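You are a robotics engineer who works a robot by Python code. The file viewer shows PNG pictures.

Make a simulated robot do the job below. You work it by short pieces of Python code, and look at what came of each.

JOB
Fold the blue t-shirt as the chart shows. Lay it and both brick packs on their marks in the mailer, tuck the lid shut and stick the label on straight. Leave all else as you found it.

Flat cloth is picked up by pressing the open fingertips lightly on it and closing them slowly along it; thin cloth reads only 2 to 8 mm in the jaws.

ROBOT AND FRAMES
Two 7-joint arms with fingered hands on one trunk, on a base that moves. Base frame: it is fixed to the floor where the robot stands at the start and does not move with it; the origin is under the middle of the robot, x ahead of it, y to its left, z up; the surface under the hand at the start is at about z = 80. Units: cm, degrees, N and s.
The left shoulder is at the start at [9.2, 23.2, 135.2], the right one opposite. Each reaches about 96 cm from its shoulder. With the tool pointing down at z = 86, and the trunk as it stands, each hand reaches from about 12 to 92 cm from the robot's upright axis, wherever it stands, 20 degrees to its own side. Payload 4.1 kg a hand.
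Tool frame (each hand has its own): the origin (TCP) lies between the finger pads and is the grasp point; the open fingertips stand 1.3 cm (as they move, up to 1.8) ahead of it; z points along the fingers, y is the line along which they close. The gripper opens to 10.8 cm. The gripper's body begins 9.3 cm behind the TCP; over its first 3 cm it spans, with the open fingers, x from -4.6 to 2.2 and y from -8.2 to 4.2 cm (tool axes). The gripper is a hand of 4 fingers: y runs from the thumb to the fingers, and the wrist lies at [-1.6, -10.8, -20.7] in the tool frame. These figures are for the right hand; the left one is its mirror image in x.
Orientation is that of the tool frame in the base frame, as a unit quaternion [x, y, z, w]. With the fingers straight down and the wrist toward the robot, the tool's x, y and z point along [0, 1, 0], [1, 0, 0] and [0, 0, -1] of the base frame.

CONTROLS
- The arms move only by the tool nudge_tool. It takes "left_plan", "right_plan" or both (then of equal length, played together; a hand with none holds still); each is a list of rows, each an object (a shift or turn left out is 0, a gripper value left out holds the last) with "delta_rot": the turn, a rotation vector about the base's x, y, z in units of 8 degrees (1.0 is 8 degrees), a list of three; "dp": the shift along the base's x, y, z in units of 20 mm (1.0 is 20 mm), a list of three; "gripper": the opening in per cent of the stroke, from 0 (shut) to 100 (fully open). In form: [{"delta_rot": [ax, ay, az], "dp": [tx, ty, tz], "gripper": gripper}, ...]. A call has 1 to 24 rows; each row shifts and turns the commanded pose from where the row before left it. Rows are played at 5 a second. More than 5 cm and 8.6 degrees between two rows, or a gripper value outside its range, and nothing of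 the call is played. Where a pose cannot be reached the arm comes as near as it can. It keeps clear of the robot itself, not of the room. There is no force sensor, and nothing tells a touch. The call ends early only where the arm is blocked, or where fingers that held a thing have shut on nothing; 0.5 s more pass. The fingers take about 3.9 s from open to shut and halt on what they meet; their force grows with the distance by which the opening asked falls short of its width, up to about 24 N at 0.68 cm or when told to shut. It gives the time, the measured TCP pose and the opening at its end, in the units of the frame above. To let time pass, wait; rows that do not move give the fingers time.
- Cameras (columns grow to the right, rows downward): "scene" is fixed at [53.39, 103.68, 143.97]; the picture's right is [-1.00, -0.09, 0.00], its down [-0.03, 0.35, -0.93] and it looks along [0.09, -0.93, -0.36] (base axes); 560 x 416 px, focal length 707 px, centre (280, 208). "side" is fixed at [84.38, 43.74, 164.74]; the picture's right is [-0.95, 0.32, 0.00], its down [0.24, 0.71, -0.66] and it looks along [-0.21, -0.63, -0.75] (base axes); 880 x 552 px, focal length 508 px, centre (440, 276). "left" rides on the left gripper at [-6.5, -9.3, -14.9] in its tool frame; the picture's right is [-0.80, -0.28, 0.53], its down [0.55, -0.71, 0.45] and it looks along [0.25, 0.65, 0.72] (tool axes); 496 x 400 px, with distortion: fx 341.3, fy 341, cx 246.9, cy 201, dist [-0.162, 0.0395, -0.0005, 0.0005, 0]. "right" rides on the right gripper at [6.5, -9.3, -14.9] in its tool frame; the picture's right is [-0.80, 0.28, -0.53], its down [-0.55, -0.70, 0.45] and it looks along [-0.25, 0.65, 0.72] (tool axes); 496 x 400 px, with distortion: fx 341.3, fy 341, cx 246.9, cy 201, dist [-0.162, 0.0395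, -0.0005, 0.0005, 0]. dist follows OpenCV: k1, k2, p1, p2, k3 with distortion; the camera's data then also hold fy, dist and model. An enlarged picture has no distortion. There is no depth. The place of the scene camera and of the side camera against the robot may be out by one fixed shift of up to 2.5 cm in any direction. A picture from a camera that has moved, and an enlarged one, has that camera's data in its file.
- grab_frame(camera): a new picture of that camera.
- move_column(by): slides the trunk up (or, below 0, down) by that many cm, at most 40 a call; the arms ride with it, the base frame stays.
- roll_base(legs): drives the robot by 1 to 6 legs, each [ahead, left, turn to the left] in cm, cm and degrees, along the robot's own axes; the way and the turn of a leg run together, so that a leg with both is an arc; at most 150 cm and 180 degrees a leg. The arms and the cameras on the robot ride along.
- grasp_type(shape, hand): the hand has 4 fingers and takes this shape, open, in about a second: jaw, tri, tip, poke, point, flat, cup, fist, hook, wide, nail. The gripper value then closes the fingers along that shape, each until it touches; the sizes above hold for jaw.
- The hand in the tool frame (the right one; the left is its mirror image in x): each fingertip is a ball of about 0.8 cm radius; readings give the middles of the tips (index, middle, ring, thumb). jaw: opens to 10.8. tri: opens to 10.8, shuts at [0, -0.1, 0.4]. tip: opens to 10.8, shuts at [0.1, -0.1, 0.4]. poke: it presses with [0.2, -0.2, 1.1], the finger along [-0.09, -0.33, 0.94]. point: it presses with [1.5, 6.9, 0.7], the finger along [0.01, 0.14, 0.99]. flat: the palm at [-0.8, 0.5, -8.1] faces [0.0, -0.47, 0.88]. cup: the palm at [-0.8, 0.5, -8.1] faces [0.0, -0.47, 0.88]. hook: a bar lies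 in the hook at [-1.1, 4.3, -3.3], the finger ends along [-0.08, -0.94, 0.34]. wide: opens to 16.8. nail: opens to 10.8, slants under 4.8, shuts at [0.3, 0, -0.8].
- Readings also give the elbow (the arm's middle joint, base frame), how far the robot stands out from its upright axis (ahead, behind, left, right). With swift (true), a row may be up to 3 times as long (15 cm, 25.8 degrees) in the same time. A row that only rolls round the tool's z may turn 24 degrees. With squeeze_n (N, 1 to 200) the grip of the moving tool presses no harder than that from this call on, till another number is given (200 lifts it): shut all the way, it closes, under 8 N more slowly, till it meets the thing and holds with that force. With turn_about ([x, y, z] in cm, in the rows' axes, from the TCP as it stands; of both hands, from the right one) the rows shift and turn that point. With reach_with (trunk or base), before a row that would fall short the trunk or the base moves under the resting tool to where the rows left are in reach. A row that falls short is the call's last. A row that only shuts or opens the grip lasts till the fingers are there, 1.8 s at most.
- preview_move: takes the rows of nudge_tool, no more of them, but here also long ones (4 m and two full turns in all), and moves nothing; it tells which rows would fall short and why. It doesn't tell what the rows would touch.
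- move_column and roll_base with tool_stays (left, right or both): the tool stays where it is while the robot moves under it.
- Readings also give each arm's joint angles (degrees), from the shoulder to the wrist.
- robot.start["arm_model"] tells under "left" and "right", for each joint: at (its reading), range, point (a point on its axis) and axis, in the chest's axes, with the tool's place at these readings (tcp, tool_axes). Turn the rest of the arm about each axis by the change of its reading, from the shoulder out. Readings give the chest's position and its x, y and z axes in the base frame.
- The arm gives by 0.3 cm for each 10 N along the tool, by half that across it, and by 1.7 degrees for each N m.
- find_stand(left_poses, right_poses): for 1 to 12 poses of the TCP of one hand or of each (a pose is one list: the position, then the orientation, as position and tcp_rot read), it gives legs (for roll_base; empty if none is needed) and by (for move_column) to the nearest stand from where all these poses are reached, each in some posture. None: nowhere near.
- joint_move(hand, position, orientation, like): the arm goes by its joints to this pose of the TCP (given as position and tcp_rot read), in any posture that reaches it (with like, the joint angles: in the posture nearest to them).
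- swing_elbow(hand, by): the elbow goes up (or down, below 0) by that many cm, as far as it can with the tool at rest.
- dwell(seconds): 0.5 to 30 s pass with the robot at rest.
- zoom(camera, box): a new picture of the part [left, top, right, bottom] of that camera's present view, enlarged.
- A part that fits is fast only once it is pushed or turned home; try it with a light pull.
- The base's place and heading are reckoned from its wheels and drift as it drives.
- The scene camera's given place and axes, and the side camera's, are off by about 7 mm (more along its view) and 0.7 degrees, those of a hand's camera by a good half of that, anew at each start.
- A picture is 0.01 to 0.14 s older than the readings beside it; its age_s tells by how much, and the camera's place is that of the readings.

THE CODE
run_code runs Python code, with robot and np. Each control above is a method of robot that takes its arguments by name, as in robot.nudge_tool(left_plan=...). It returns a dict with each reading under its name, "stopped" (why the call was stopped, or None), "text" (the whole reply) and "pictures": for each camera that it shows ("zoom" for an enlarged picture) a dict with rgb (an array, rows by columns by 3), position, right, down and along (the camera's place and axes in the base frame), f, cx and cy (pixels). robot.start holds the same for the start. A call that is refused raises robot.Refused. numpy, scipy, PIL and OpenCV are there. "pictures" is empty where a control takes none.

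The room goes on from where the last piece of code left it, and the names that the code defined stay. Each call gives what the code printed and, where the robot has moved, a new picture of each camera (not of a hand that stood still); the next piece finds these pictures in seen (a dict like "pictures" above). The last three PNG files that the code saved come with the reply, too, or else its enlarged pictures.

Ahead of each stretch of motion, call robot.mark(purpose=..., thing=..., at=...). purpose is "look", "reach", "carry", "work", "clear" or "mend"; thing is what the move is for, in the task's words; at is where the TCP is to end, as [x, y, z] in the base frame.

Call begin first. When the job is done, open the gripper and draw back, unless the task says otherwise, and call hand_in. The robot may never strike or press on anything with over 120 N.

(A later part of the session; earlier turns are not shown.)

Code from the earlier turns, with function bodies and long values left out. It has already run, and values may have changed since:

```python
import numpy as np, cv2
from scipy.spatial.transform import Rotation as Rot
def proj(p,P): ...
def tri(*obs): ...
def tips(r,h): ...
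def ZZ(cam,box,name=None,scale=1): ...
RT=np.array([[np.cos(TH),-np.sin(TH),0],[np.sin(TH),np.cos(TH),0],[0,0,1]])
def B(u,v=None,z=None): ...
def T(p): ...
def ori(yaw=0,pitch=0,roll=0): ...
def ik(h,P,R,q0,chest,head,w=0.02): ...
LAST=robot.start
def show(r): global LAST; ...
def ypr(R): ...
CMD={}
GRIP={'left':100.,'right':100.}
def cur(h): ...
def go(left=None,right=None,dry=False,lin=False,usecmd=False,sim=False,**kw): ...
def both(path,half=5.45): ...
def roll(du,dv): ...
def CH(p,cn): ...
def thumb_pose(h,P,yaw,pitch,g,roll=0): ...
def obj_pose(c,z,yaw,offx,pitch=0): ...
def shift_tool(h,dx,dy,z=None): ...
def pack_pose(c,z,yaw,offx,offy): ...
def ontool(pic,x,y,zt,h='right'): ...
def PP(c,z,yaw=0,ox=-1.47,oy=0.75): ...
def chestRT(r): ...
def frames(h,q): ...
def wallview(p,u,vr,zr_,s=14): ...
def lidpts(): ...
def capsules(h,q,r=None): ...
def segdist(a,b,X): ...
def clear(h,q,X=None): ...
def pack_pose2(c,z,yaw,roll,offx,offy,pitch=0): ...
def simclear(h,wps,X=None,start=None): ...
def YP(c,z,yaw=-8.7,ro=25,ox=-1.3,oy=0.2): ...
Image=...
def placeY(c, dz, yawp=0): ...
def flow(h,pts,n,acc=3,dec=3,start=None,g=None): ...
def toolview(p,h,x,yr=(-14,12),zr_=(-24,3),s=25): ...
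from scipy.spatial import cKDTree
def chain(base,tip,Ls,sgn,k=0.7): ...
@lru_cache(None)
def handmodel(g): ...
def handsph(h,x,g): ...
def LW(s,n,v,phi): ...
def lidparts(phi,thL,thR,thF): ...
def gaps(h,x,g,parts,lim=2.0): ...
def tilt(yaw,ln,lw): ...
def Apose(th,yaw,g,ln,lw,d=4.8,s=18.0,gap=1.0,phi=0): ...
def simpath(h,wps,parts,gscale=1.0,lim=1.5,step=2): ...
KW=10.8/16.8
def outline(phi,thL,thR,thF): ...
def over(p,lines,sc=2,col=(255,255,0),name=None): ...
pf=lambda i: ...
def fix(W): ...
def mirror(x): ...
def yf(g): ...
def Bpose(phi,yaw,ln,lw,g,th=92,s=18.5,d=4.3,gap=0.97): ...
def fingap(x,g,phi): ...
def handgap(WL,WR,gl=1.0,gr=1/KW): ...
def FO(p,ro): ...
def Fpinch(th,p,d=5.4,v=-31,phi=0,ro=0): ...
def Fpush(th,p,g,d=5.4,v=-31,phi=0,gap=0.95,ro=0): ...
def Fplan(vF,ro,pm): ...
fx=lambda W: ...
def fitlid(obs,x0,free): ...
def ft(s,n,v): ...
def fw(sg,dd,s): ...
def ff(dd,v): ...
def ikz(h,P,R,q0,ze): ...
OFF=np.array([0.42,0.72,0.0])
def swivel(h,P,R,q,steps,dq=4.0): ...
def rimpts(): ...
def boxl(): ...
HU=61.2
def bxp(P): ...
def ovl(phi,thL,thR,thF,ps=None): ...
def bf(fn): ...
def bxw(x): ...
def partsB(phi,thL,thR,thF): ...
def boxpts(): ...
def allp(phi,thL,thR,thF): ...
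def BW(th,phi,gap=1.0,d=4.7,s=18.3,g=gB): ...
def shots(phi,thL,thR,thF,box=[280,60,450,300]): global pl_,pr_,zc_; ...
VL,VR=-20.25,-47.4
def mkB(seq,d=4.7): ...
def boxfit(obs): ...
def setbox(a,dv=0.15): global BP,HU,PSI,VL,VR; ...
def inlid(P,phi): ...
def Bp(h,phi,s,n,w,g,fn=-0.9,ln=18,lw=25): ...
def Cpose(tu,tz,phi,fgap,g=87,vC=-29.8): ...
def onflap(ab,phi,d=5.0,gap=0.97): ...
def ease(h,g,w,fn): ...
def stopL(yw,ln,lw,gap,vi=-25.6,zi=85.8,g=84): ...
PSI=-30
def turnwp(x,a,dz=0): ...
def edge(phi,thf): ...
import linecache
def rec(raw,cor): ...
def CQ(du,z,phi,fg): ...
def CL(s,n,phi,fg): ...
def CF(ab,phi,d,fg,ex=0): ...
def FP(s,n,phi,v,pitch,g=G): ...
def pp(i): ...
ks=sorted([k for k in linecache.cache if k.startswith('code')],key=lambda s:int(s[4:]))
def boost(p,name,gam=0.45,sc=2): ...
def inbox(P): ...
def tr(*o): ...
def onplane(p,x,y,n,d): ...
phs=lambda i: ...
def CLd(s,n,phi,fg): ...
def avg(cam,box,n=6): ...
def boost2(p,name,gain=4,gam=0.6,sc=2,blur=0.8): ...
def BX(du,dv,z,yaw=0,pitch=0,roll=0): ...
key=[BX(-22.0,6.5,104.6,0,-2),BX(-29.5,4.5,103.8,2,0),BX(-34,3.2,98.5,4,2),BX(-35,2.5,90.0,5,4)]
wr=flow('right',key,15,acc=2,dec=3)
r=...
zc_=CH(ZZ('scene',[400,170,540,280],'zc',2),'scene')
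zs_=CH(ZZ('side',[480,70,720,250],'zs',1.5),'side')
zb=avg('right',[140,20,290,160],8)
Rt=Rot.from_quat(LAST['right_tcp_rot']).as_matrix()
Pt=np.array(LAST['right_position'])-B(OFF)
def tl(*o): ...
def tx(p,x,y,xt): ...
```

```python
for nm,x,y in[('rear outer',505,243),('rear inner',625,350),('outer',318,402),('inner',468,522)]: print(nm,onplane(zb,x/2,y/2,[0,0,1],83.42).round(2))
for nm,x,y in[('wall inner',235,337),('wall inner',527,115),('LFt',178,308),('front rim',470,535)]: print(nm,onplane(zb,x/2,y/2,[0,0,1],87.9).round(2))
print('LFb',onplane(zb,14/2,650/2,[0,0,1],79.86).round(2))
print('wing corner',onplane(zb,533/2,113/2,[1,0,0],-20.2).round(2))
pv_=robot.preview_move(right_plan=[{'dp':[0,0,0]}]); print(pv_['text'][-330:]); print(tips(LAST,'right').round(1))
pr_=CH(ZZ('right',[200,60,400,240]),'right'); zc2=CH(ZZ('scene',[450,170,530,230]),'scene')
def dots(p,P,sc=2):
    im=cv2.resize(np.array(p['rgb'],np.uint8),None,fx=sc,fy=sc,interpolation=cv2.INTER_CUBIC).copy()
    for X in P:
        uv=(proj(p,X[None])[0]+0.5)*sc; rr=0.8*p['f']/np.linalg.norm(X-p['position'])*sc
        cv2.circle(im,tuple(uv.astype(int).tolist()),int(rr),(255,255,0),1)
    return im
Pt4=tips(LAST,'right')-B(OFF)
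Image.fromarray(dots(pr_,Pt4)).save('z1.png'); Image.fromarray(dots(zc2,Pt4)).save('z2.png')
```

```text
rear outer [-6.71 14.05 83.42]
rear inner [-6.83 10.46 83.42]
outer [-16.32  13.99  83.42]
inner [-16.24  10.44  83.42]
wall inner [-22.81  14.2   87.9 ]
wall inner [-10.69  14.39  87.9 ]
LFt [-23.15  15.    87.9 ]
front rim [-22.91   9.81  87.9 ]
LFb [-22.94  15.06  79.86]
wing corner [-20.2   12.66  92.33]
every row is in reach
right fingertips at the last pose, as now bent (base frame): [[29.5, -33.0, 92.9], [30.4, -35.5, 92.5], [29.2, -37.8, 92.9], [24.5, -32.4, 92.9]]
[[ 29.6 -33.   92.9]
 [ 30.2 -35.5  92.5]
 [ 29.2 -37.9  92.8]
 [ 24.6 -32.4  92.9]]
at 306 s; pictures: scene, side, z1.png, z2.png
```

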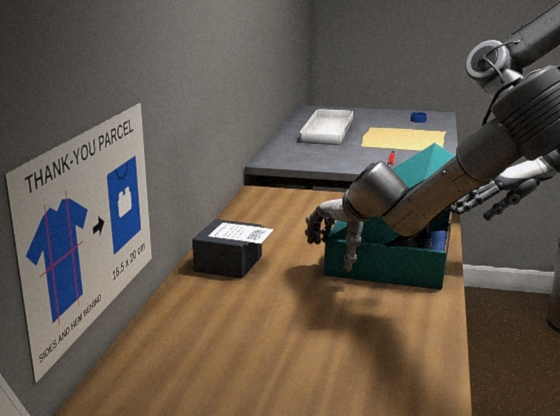

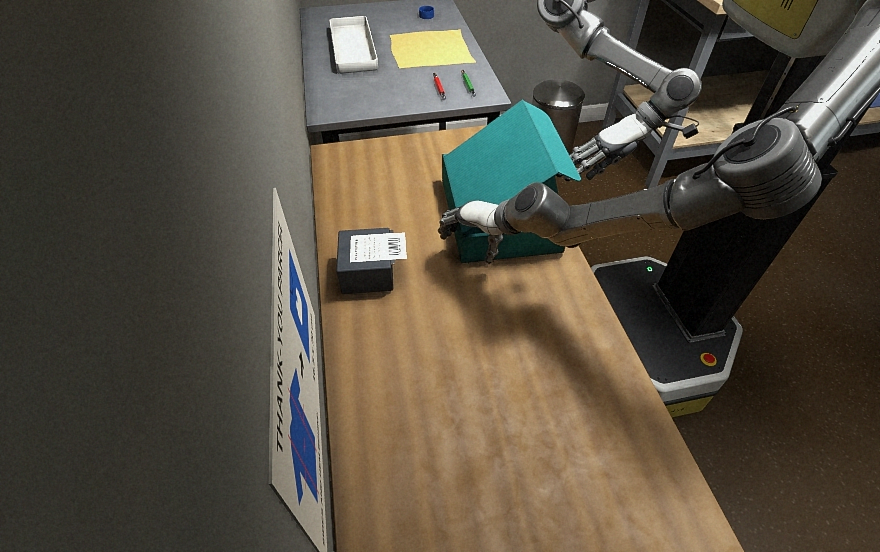

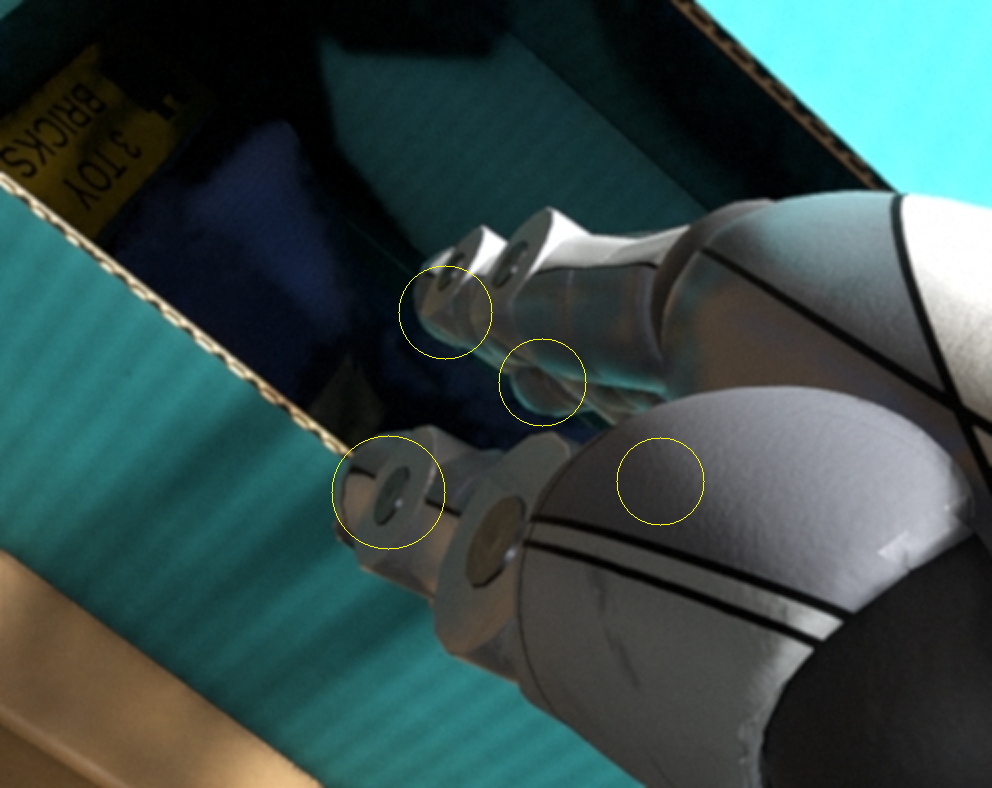

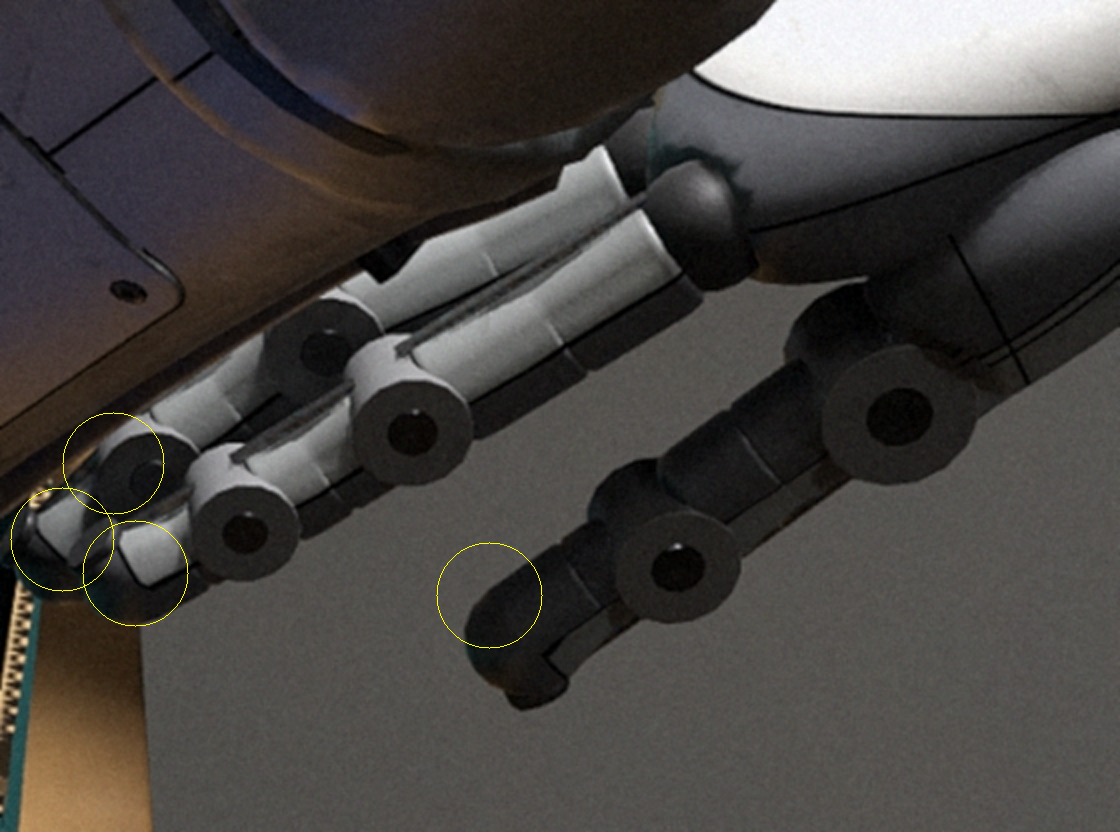

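```python
def mkflat():
    S=[];N=[]
    def add(n,P,R,m=5):
        for i in range(len(P)-1):
            for t in np.linspace(0,1,m): S.append(list(np.array(P[i])*(1-t)+np.array(P[i+1])*t)+[R[i]*(1-t)+R[i+1]*t]); N.append(n)
    add('index',[(1.2,3.2,-8.7),(1.3,6.6,-5.2),(1.3,8.6,-3.4),(1.28,10.01,-2.16)],[1.1,1.0,0.9,0.8])
    add('middle',[(-0.95,3.7,-9.2),(-1,7.3,-5.4),(-1.05,9.3,-3.3),(-1.08,10.9,-1.69)],[1.1,1.0,0.9,0.8])
    add('ring',[(-2.9,3.5,-9),(-3.2,6.8,-5.4),(-3.57,10.13,-2.1)],[1.1,1.0,0.8])
    add('thumb',[(0.6,-2.8,-9.8),(0.7,-1.3,-7.9),(0.7,0.1,-6.3),(0.85,2.7,-3.7),(1.0,4.45,-1.85)],[1.7,1.45,1.3,1.0,0.9])
    A,M=handmodel(50)
    for s,n in zip(A,M):
        if n in('palm','flange','drum','cam'): S.append(list(s)); N.append(n)
    return np.array(S),np.array(N)
FS,FN=mkflat()
def flatsph(x):
    M=RT.T@ori(*x[3:]).as_matrix(); return FS[:,:3]@M.T+np.array(x[:3])-OFF,FS[:,3],FN
def frombox(P):
    c=np.array([HU,(VL+VR)/2,0]); return np.array(P,float)@Rot.from_euler('z',PSI,degrees=True).as_matrix().T+c
def packpts(cu,cv,yaw):
    a,b=np.meshgrid(np.arange(-5,5.01,0.2),np.arange(-1.8,1.81,0.2)); Q=np.c_[a.ravel(),b.ravel(),0*a.ravel()]@Rot.from_euler('z',yaw,degrees=True).as_matrix().T
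    return frombox(Q+[cu,cv,83.42-0.15])
def gapsF(x,parts,lim=1.5):
    P,Rr,N=flatsph(x); out={}
    for k,X in parts.items():
        d=cKDTree(X).query(P)[0]-Rr-0.15
        for n in set(N):
            m=d[N==n].min()
            if m<lim: out[f'{n}-{k}']=round(float(m),1)
    return dict(sorted(out.items(),key=lambda a:a[1]))
def FL(du,dv,z,yaw,pitch,twist,tip=(1.28,10.01,-2.16)):
    """flat right hand: a fingertip's centre at box coords; twist>0 raises the ring side (about the hand's long axis)"""
    ax=np.array([0,0.74,0.67]); ax/=np.linalg.norm(ax)
    R=ori(yaw+PSI,pitch,0)*Rot.from_rotvec(ax*np.radians(-twist))
    return list(frombox([du,dv,z])+OFF-T(R.apply(tip)))+ypr(R)
def tipsF(x): 
    M=RT.T@ori(*x[3:]).as_matrix(); Q=np.array([(1.28,10.01,-2.16),(-1.08,10.9,-1.69),(-3.57,10.13,-2.1),(1.0,4.45,-1.85)])@M.T+np.array(x[:3])-OFF
    return inbox(Q).round(1).tolist()
setbox([57.93,-35.96,-3.54],0.1)
pa=allp(53.1,86,86,68); pa['yel']=packpts(-12,12.0,0)
for du,yw,pt,tw in[(-11.5,6,0,16),(-11.5,6,-4,16),(-12.5,6,-4,16),(-12.5,4,-6,18),(-13,6,-7,16)]:
    x=FL(du,12.45,84.22,yw,pt,tw); print((du,yw,pt,tw),np.round(x,1).tolist(),tipsF(x)); print('   ',gapsF(x,pa))
    for tf in(55,45,35): print('      flap',tf,gapsF(x,{'flap':partsB(53.1,86,86,tf)['flap']},3))
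```

```text
(-11.5, 6, 0, 16) [38.2, -25.9, 82.6, 13.4, -1.1, -11.8] [[-11.5, 12.4, 84.2], [-10.0, 10.4, 84.2], [-10.0, 7.9, 85.1], [-16.7, 10.5, 84.1]]
    {'flange-flap': -2.6, 'palm-flap': -1.5, 'thumb-yel': -0.2, 'middle-yel': 0.0, 'index-yel': 0.0, 'thumb-box': 0.8, 'index-box': 0.9, 'drum-flap': 1.0, 'palm-wingL': 1.0}
      flap 55 {'flange-flap': -2.4, 'drum-flap': -0.3, 'palm-flap': 0.1}
      flap 45 {'flange-flap': -2.0, 'drum-flap': -1.0, 'palm-flap': 1.3}
      flap 35 {'flange-flap': -1.3, 'drum-flap': -1.1, 'palm-flap': 2.4}
(-11.5, 6, -4, 16) [38.2, -25.9, 83.2, 14.1, -5.1, -11.0] [[-11.5, 12.4, 84.2], [-10.0, 10.4, 84.1], [-9.9, 7.9, 85.1], [-16.7, 10.5, 84.5]]
    {'flange-flap': -2.7, 'palm-flap': -1.9, 'middle-yel': -0.1, 'index-yel': 0.0, 'thumb-yel': 0.1, 'palm-wingL': 0.7, 'drum-flap': 0.9, 'index-box': 0.9, 'index-wingL': 1.2}
      flap 55 {'flange-flap': -3.2, 'drum-flap': -0.6, 'palm-flap': -0.5, 'cam-flap': 2.1}
      flap 45 {'flange-flap': -3.5, 'drum-flap': -1.6, 'palm-flap': 0.6, 'cam-flap': 2.7}
      flap 35 {'flange-flap': -2.8, 'drum-flap': -2.3, 'palm-flap': 1.5}
(-12.5, 6, -4, 16) [37.2, -25.9, 83.2, 14.1, -5.1, -11.0] [[-12.5, 12.4, 84.2], [-11.0, 10.4, 84.1], [-10.9, 7.9, 85.1], [-17.7, 10.5, 84.5]]
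    {'palm-flap': -2.2, 'flange-flap': -2.2, 'middle-yel': -0.1, 'index-yel': 0.0, 'thumb-yel': 0.3, 'thumb-box': 0.8, 'palm-wingL': 0.9, 'index-box': 0.9}
      flap 55 {'flange-flap': -3.2, 'palm-flap': -0.8, 'drum-flap': 0.1}
      flap 45 {'flange-flap': -2.7, 'drum-flap': -0.8, 'palm-flap': 0.4}
      flap 35 {'flange-flap': -2.0, 'drum-flap': -1.3, 'palm-flap': 1.5}
(-12.5, 4, -6, 18) [37.1, -25.8, 83.7, 14.1, -7.4, -11.9] [[-12.5, 12.4, 84.2], [-11.0, 10.4, 84.1], [-11.0, 7.9, 85.1], [-17.7, 10.6, 84.7]]
    {'palm-flap': -2.1, 'flange-flap': -2.0, 'middle-yel': -0.1, 'index-yel': 0.0, 'palm-wingL': 0.5, 'thumb-yel': 0.5, 'index-box': 0.9, 'thumb-box': 1.1, 'index-wingL': 1.2}
      flap 55 {'flange-flap': -3.5, 'palm-flap': -1.1, 'drum-flap': 0.1, 'cam-flap': 2.4}
      flap 45 {'flange-flap': -3.2, 'drum-flap': -0.9, 'palm-flap': -0.0, 'cam-flap': 2.7}
      flap 35 {'flange-flap': -2.7, 'drum-flap': -1.6, 'palm-flap': 1.0}
(-13, 6, -7, 16) [36.6, -25.8, 83.7, 14.7, -8.1, -10.4] [[-13.0, 12.4, 84.2], [-11.5, 10.4, 84.1], [-11.4, 7.9, 85.0], [-18.2, 10.5, 84.7]]
    {'palm-flap': -1.9, 'flange-flap': -1.8, 'middle-yel': -0.2, 'index-yel': 0.0, 'palm-wingL': 0.8, 'index-box': 0.9, 'thumb-yel': 0.9, 'thumb-box': 1.0, 'index-wingL': 1.4}
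      flap 55 {'flange-flap': -3.4, 'palm-flap': -1.3, 'drum-flap': 0.4, 'cam-flap': 2.6}
      flap 45 {'flange-flap': -3.1, 'drum-flap': -0.7, 'palm-flap': -0.2, 'cam-flap': 2.7}
      flap 35 {'flange-flap': -2.8, 'drum-flap': -1.5, 'palm-flap': 0.9}
at 306 s; pictures: none, as the robot has not moved
```

```python
def dotsS(p,P,R,sc=2):
    im=cv2.resize(np.array(p['rgb'],np.uint8),None,fx=sc,fy=sc,interpolation=cv2.INTER_CUBIC).copy()
    for X,r_ in zip(P,R):
        uv=(proj(p,X[None])[0]+0.5)*sc; rr=r_*p['f']/((X-p['position'])@p['along'])*sc
        cv2.circle(im,tuple(uv.astype(int).tolist()),int(rr),(255,255,0),1)
    return im
P,Rr,N=flatsph(cur('right')); m=np.isin(N,['palm','flange','drum'])
zc2=CH(ZZ('scene',[450,130,560,230]),'scene'); zs2=CH(ZZ('side',[560,70,720,190]),'side')
Image.fromarray(dotsS(zc2,B(P[m]),Rr[m])).save('z1.png'); Image.fromarray(dotsS(zs2,B(P[m]),Rr[m],1.5)).save('z2.png')
for ph,tf in[(50,45),(48,55),(48,45),(46,50)]:
    for du,yw,pt,tw in[(-12,6,-2,16),(-13,6,-3,16)]:
        print(ph,tf,du,gapsF(FL(du,12.45,84.22,yw,pt,tw),allp(ph,86,86,tf),2.0))
```

```text
50 45 -12 {'flange-flap': -0.9, 'drum-flap': -0.4, 'thumb-box': 0.8, 'index-box': 0.9, 'palm-wingL': 1.4}
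50 45 -13 {'flange-flap': -0.6, 'thumb-box': 0.2, 'drum-flap': 0.3, 'index-box': 0.9, 'palm-wingL': 1.7, 'palm-flap': 1.9}
48 55 -12 {'flange-flap': -0.7, 'drum-flap': 0.3, 'thumb-box': 0.8, 'index-box': 0.9, 'palm-flap': 1.8, 'palm-wingL': 1.8}
48 55 -13 {'flange-flap': -0.2, 'thumb-box': 0.2, 'index-box': 0.9, 'drum-flap': 1.0, 'palm-flap': 1.7}
48 45 -12 {'flange-flap': -0.0, 'drum-flap': 0.1, 'thumb-box': 0.8, 'index-box': 0.9, 'palm-wingL': 1.8}
48 45 -13 {'thumb-box': 0.2, 'flange-flap': 0.4, 'drum-flap': 0.8, 'index-box': 0.9}
46 50 -12 {'flange-flap': 0.6, 'drum-flap': 0.7, 'thumb-box': 0.8, 'index-box': 0.9}
46 50 -13 {'thumb-box': 0.2, 'flange-flap': 0.9, 'index-box': 0.9, 'drum-flap': 1.4}
at 306 s; pictures: z1.png, z2.png
```

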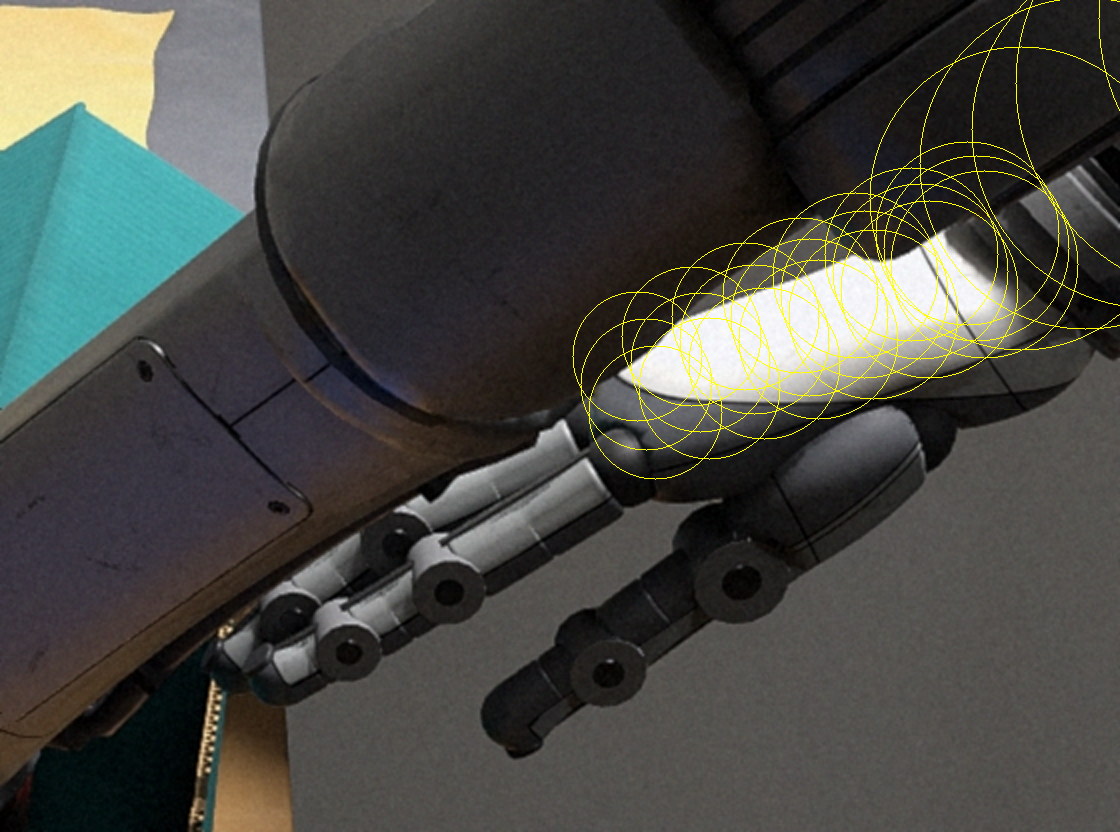

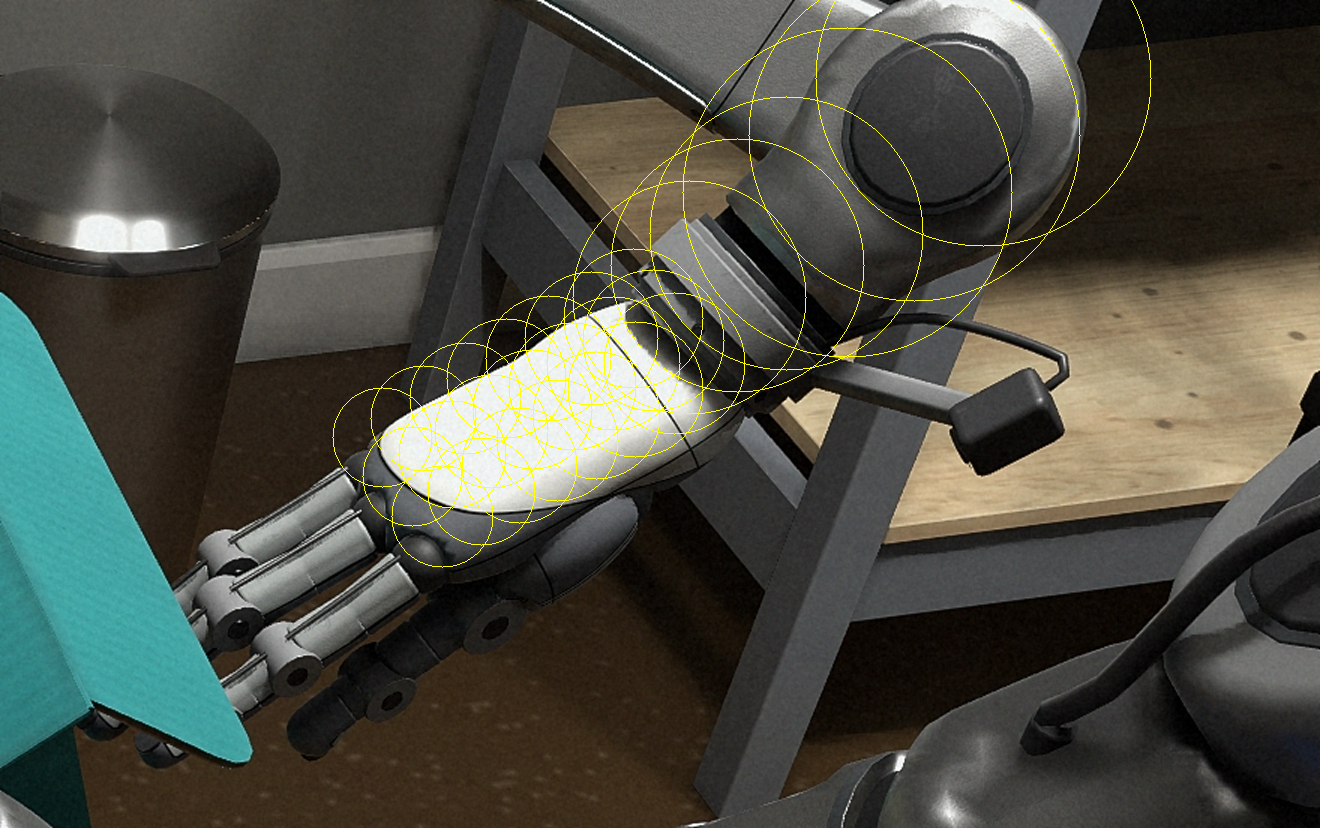

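```python
print('ring',tx(zs2,735/1.5,305/1.5,-1.6),'ring0',tx(zs2,700/1.5,345/1.5,-1.6),'drum',tx(zs2,925/1.5,150/1.5,-1.6),'palm',tx(zs2,450/1.5,470/1.5,-0.9),tx(zs2,640/1.5,390/1.5,-1.2))
keep=~np.isin(FN,['palm','flange','drum']); S=[list(s) for s in FS[keep]]; N=list(FN[keep])
for x in(-2.7,-0.9,0.9):
    for t in np.linspace(0,1,7): S.append([x*(1-0.3*t)-0.4*t,2.3-6.4*t,-9.3-4.0*t,1.4+0.5*t]); N.append('palm')
for c,r_ in[((-1.6,-5.4,-14.0),2.9),((-1.6,-6.4,-15.3),3.1),((-1.6,-7.4,-16.5),3.2)]: S.append(list(c)+[r_]); N.append('flange')
for c,r_ in[((-1.6,-9,-18.5),3.9),((-1.6,-10.8,-20.7),4.5)]: S.append(list(c)+[r_]); N.append('drum')
FS,FN=np.array(S),np.array(N)
P,Rr,N=flatsph(cur('right')); m=np.isin(N,['palm','flange','drum'])
Image.fromarray(dotsS(zc2,B(P[m]),Rr[m])).save('z1.png'); Image.fromarray(dotsS(zs2,B(P[m]),Rr[m],1.5)).save('z2.png')
for ph,tf in[(53.1,68),(51,60),(50,55),(48,55)]:
    for du,yw,pt,tw in[(-12,6,-2,16),(-12.7,6,-4,16)]:
        x=FL(du,12.45,84.22,yw,pt,tw); print(ph,tf,du,gapsF(x,allp(ph,86,86,tf),2.0))
```

```text
ring [-1.6, -6.8, -15.1] ring0 [-1.6, -6.1, -13.8] drum [-1.6, -11.1, -20.0] palm [-0.9, 1.6, -10.3] [-1.2, -4.3, -12.6]
53.1 68 -12 {'flange-flap': -1.4, 'palm-flap': -0.7, 'thumb-box': 0.8, 'index-box': 0.9, 'palm-wingL': 1.6, 'index-wingL': 1.6}
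53.1 68 -12.7 {'flange-flap': -1.3, 'palm-flap': -1.1, 'thumb-box': 0.6, 'index-box': 0.9, 'palm-wingL': 1.6, 'index-wingL': 1.6}
51 60 -12 {'flange-flap': -0.6, 'thumb-box': 0.8, 'index-box': 0.9, 'palm-flap': 1.1, 'drum-flap': 1.3, 'palm-wingL': 2.0, 'index-wingL': 2.0}
51 60 -12.7 {'flange-flap': -0.6, 'thumb-box': 0.6, 'palm-flap': 0.7, 'index-box': 0.9, 'drum-flap': 1.6, 'palm-wingL': 2.0}
50 55 -12 {'flange-flap': 0.1, 'thumb-box': 0.8, 'index-box': 0.9, 'drum-flap': 1.0}
50 55 -12.7 {'flange-flap': -0.1, 'thumb-box': 0.6, 'index-box': 0.9, 'drum-flap': 1.2, 'palm-flap': 1.7}
48 55 -12 {'thumb-box': 0.8, 'flange-flap': 0.9, 'index-box': 0.9, 'drum-flap': 1.3}
48 55 -12.7 {'thumb-box': 0.6, 'flange-flap': 0.8, 'index-box': 0.9, 'drum-flap': 1.5}
at 306 s; pictures: z1.png, z2.png
```

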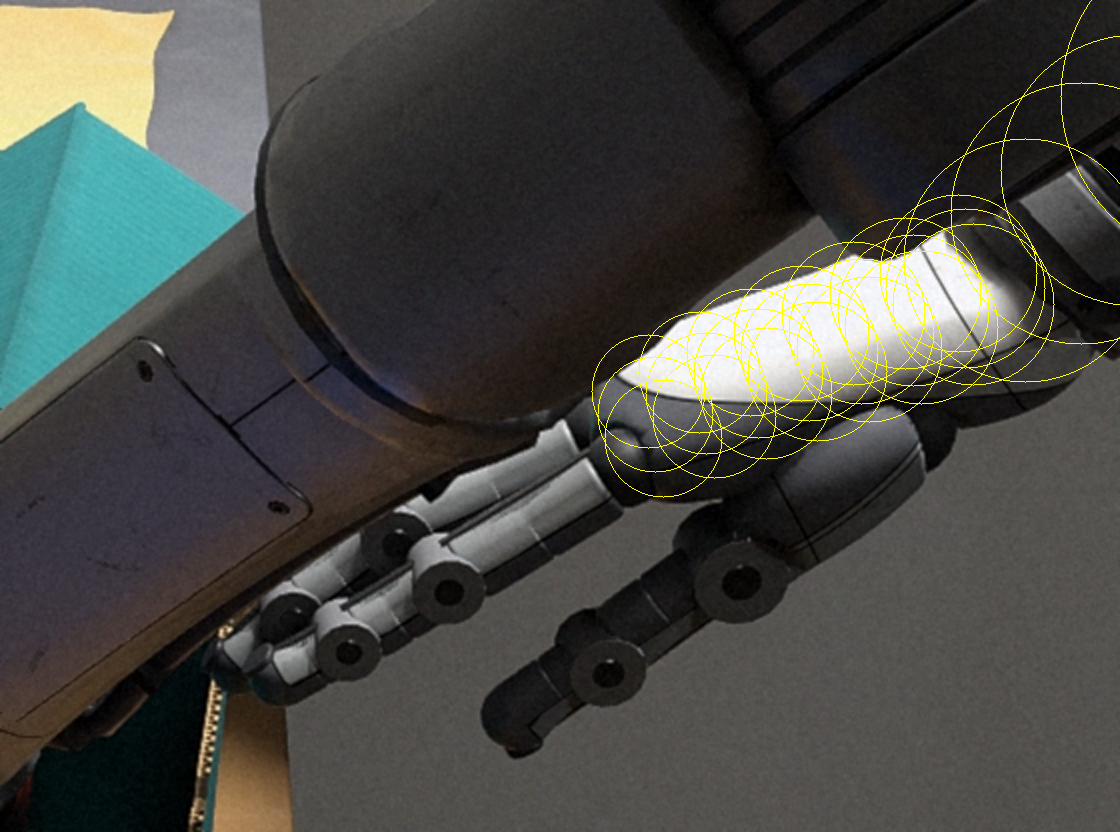

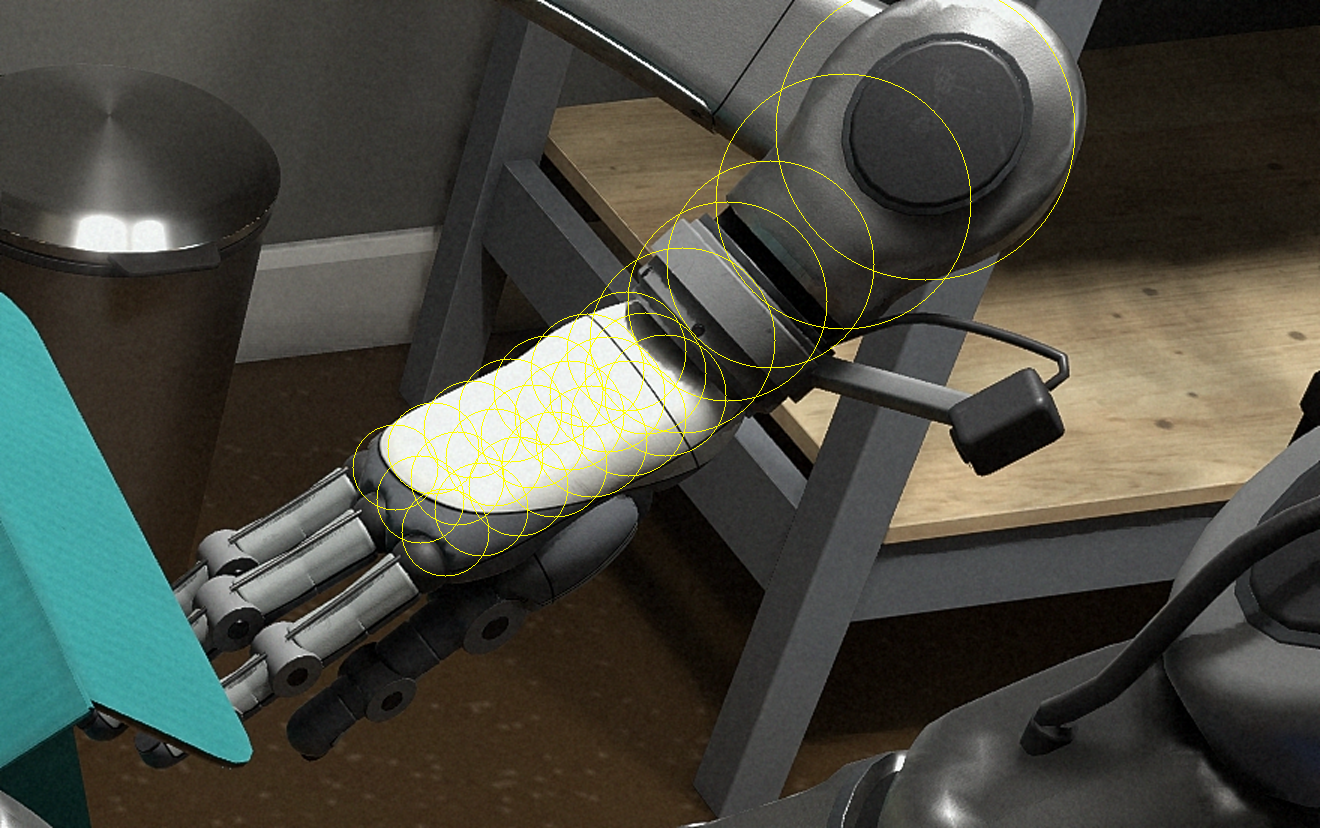

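```python
def simF(wps,parts,lim=1.2,step=1):
    q=np.array(LAST['right_joint angles'],float); chs=np.array(LAST['chest position']); hd=LAST['robot x, y, heading'][2]
    for i,(n,x,g) in enumerate(wps):
        q,ep,er,pts=ik('right',B(x[:3]),ori(*x[3:]),q,chs,hd); pp=parts(i) if callable(parts) else parts
        X=np.vstack([pp[k] for k in('flap','panel','wingR')]); cp=capsules('right',q)
        fo=min(segdist(cp[k][0],cp[k][1],X)-cp[k][2] for k in('fore','elbow'))
        if i%step==step-1 or i==len(wps)-1: print('  ',i,tipsF(x)[0],q.round().astype(int).tolist(),'fore',round(fo,1),gapsF(x,pp,lim))
print(tipsF(CMD['right']))
kA=FL(-21.3,5.3,92.2,5,3,2); kB=FL(-20.7,5.6,95.9,5,3,2); kH=FL(-12.2,12.3,85.2,6,-2,16)
print(gapsF(kA,allp(53.1,86,86,68)),gapsF(kB,allp(48,86,86,55)))
w1=flow('right',[FL(-22.2,5.1,92.2,5,3.5,1),FL(-21.0,5.4,93.0,5,3,2),kB],8,acc=2,dec=1)
w2=flow('right',[FL(-17.5,8.0,91.0,5.5,0.5,8),FL(-13.5,11.3,86.6,6,-1.5,14.5),kH],13,acc=2,dec=3,start=kB)
p1=allp(53.1,86,86,68); p2=allp(48,86,86,55); p2['yel']=packpts(-12,12,0)
simF(w1+w2,lambda i:p1 if i<8 else p2)
go(right=w1+w2,usecmd=True,lin=True,dry=True)
P,Ra,_=handsph('left',CMD['left'],84); Q,Rb,_=flatsph(kH); print('hand gap',(np.linalg.norm(P[:,None]-Q[None],axis=2)-Ra[:,None]-Rb[None]).min())
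print(gaps('left',CMD['left'],84,allp(46,86,86,55),2.5))
```

```text
[[-25.3, 4.6, 92.9], [-24.2, 2.4, 92.4], [-24.8, -0.2, 92.8], [-30.8, 3.9, 92.2]]
{'middle-flap': 0.3, 'ring-flap': 0.5, 'index-flap': 1.2} {'middle-flap': 0.2, 'ring-flap': 0.3, 'index-flap': 1.1}
   0 [-25.0, 4.7, 92.7] [54, 20, -116, 122, 3, -103, 130] fore 13.9 {}
   1 [-24.2, 4.8, 92.4] [54, 20, -116, 121, 4, -102, 130] fore 13.7 {}
   2 [-23.0, 4.9, 92.3] [55, 20, -115, 120, 5, -100, 129] fore 13.7 {}
   3 [-21.9, 5.2, 92.3] [56, 21, -115, 119, 6, -98, 128] fore 13.7 {'middle-flap': 0.8, 'ring-flap': 0.9}
   4 [-21.0, 5.4, 93.0] [57, 21, -113, 120, 8, -97, 127] fore 14.0 {'middle-flap': -0.2, 'ring-flap': -0.2, 'index-flap': 0.4}
   5 [-20.8, 5.5, 94.1] [58, 22, -113, 121, 9, -98, 126] fore 14.5 {'middle-flap': -1.0, 'ring-flap': -1.0, 'index-flap': -0.4}
   6 [-20.7, 5.6, 95.3] [59, 22, -112, 123, 10, -99, 126] fore 15.0 {'index-flap': -1.1, 'ring-flap': -1.0, 'middle-flap': -0.9}
   7 [-20.7, 5.6, 95.9] [59, 22, -111, 124, 10, -100, 126] fore 15.3 {'index-flap': -1.0, 'middle-flap': -0.8, 'ring-flap': -0.6}
   8 [-20.5, 5.8, 95.5] [60, 22, -111, 123, 11, -99, 125] fore 12.3 {'middle-flap': 0.3, 'ring-flap': 0.4, 'index-flap': 1.1}
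   9 [-20.0, 6.1, 94.7] [60, 22, -111, 121, 11, -98, 124] fore 12.0 {'middle-flap': 0.4, 'ring-flap': 0.4}
   10 [-19.3, 6.6, 93.5] [60, 21, -111, 119, 12, -95, 123] fore 11.5 {'middle-flap': 0.5, 'ring-flap': 0.5, 'palm-flap': 1.1}
   11 [-18.5, 7.2, 92.4] [61, 21, -112, 116, 13, -93, 121] fore 11.0 {'palm-flap': 1.0, 'middle-flap': 1.0, 'ring-flap': 1.0}
   12 [-17.7, 7.8, 91.3] [61, 20, -112, 114, 14, -91, 120] fore 10.6 {}
   13 [-16.9, 8.5, 90.3] [61, 19, -112, 111, 15, -88, 118] fore 10.1 {}
   14 [-16.1, 9.2, 89.3] [62, 18, -112, 108, 17, -86, 116] fore 9.7 {}
   15 [-15.2, 9.9, 88.4] [62, 17, -112, 105, 18, -84, 114] fore 9.3 {}
   16 [-14.3, 10.6, 87.5] [63, 16, -112, 102, 19, -82, 112] fore 8.5 {}
   17 [-13.5, 11.3, 86.6] [63, 15, -112, 99, 20, -80, 110] fore 7.6 {'flange-flap': 1.2}
   18 [-12.8, 11.8, 85.9] [63, 14, -112, 97, 21, -78, 109] fore 7.0 {'flange-flap': 0.8}
   19 [-12.4, 12.1, 85.4] [63, 14, -112, 95, 21, -77, 108] fore 6.5 {'flange-flap': 0.6, 'middle-yel': 1.2}
   20 [-12.2, 12.3, 85.2] [63, 13, -113, 94, 22, -76, 108] fore 6.3 {'flange-flap': 0.5, 'middle-yel': 0.9, 'index-yel': 1.0, 'thumb-yel': 1.0, 'index-box': 1.1}
right 21 rows, max step 1.32 cm 1.6 deg
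PREVIEW: every row is in reach
right fingertips at the last pose, as now bent (base frame): [[43.9, -27.9, 85.3], [45.2, -30.2, 85.2], [44.6, -32.5, 86.2], [38.9, -28.3, 85.9]]
hand gap 6.479299706748254
{'index-panel': 0.1, 'index-box': 0.1, 'middle-box': 1.4, 'middle-panel': 1.7, 'palm-panel': 1.8, 'palm-wingL': 1.8, 'index-wingL': 2.3, 'cam-wingL': 2.4}
at 306 s; pictures: scene, side
```

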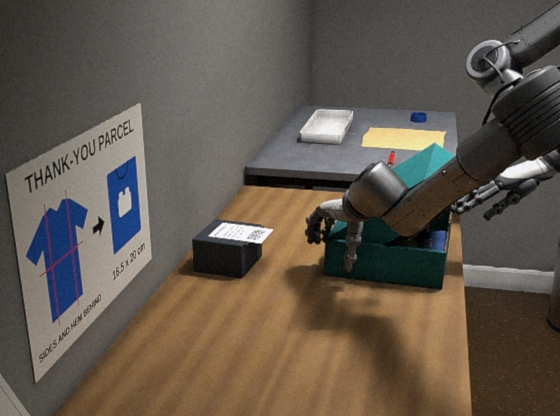

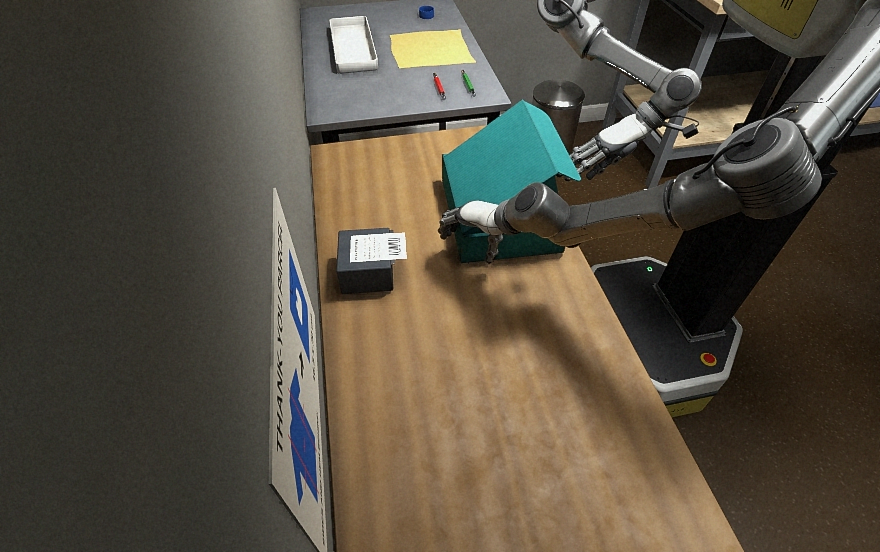

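```python
kM=FL(-17.2,8.3,90.6,5.5,0.3,9)
w2=flow('right',[kM],7,acc=1,dec=2,start=kB)
robot.mark(purpose='mend',thing='yellow brick pack, slid against the wall',at=B(kH[:3]).round(1).tolist())
r=go(right=w1+w2,usecmd=True,lin=True)
zb=avg('right',[100,0,400,280],5); boost2(zb,'zb',2.5)
zc_=CH(ZZ('scene',[360,130,520,300],'zc',2),'scene')
zs_=CH(ZZ('side',[400,70,660,280],'zs',1.5),'side')
```

```text
t=309.9 stopped=None
left: T[57.16, -20.67, 85.28] yaw -48.2 z[0.142, -0.134, -0.981] gap 9.04 q[53, 38, -94, 70, 12, -2, 61] elbow[25.0, 8.0, 122.0]
      tips [[-0.82, 5.2, 0.42], [0.93, 5.33, 0.37], [2.74, 5.32, 0.08], [0.66, -5.31, 0.37]]
right: T[32.14, -28.71, 88.53] yaw 7.8 z[0.019, -0.11, -0.994] gap 10.37 q[62, 19, -112, 112, 15, -90, 118] elbow[30.0, -60.0, 121.0]
      tips [[1.21, 10.37, -2.72], [-1.12, 11.45, -2.13], [-3.51, 10.58, -2.58], [1.4, 5.37, -3.07]]
base [-16.81, -31.54, -5.9] chest [-15.81, -31.34, 139.1] out [77.0, 29.0, 49.0, 35.0]
at 310 s; pictures: scene, right, side, zb.png, zc.png, zs.png
```

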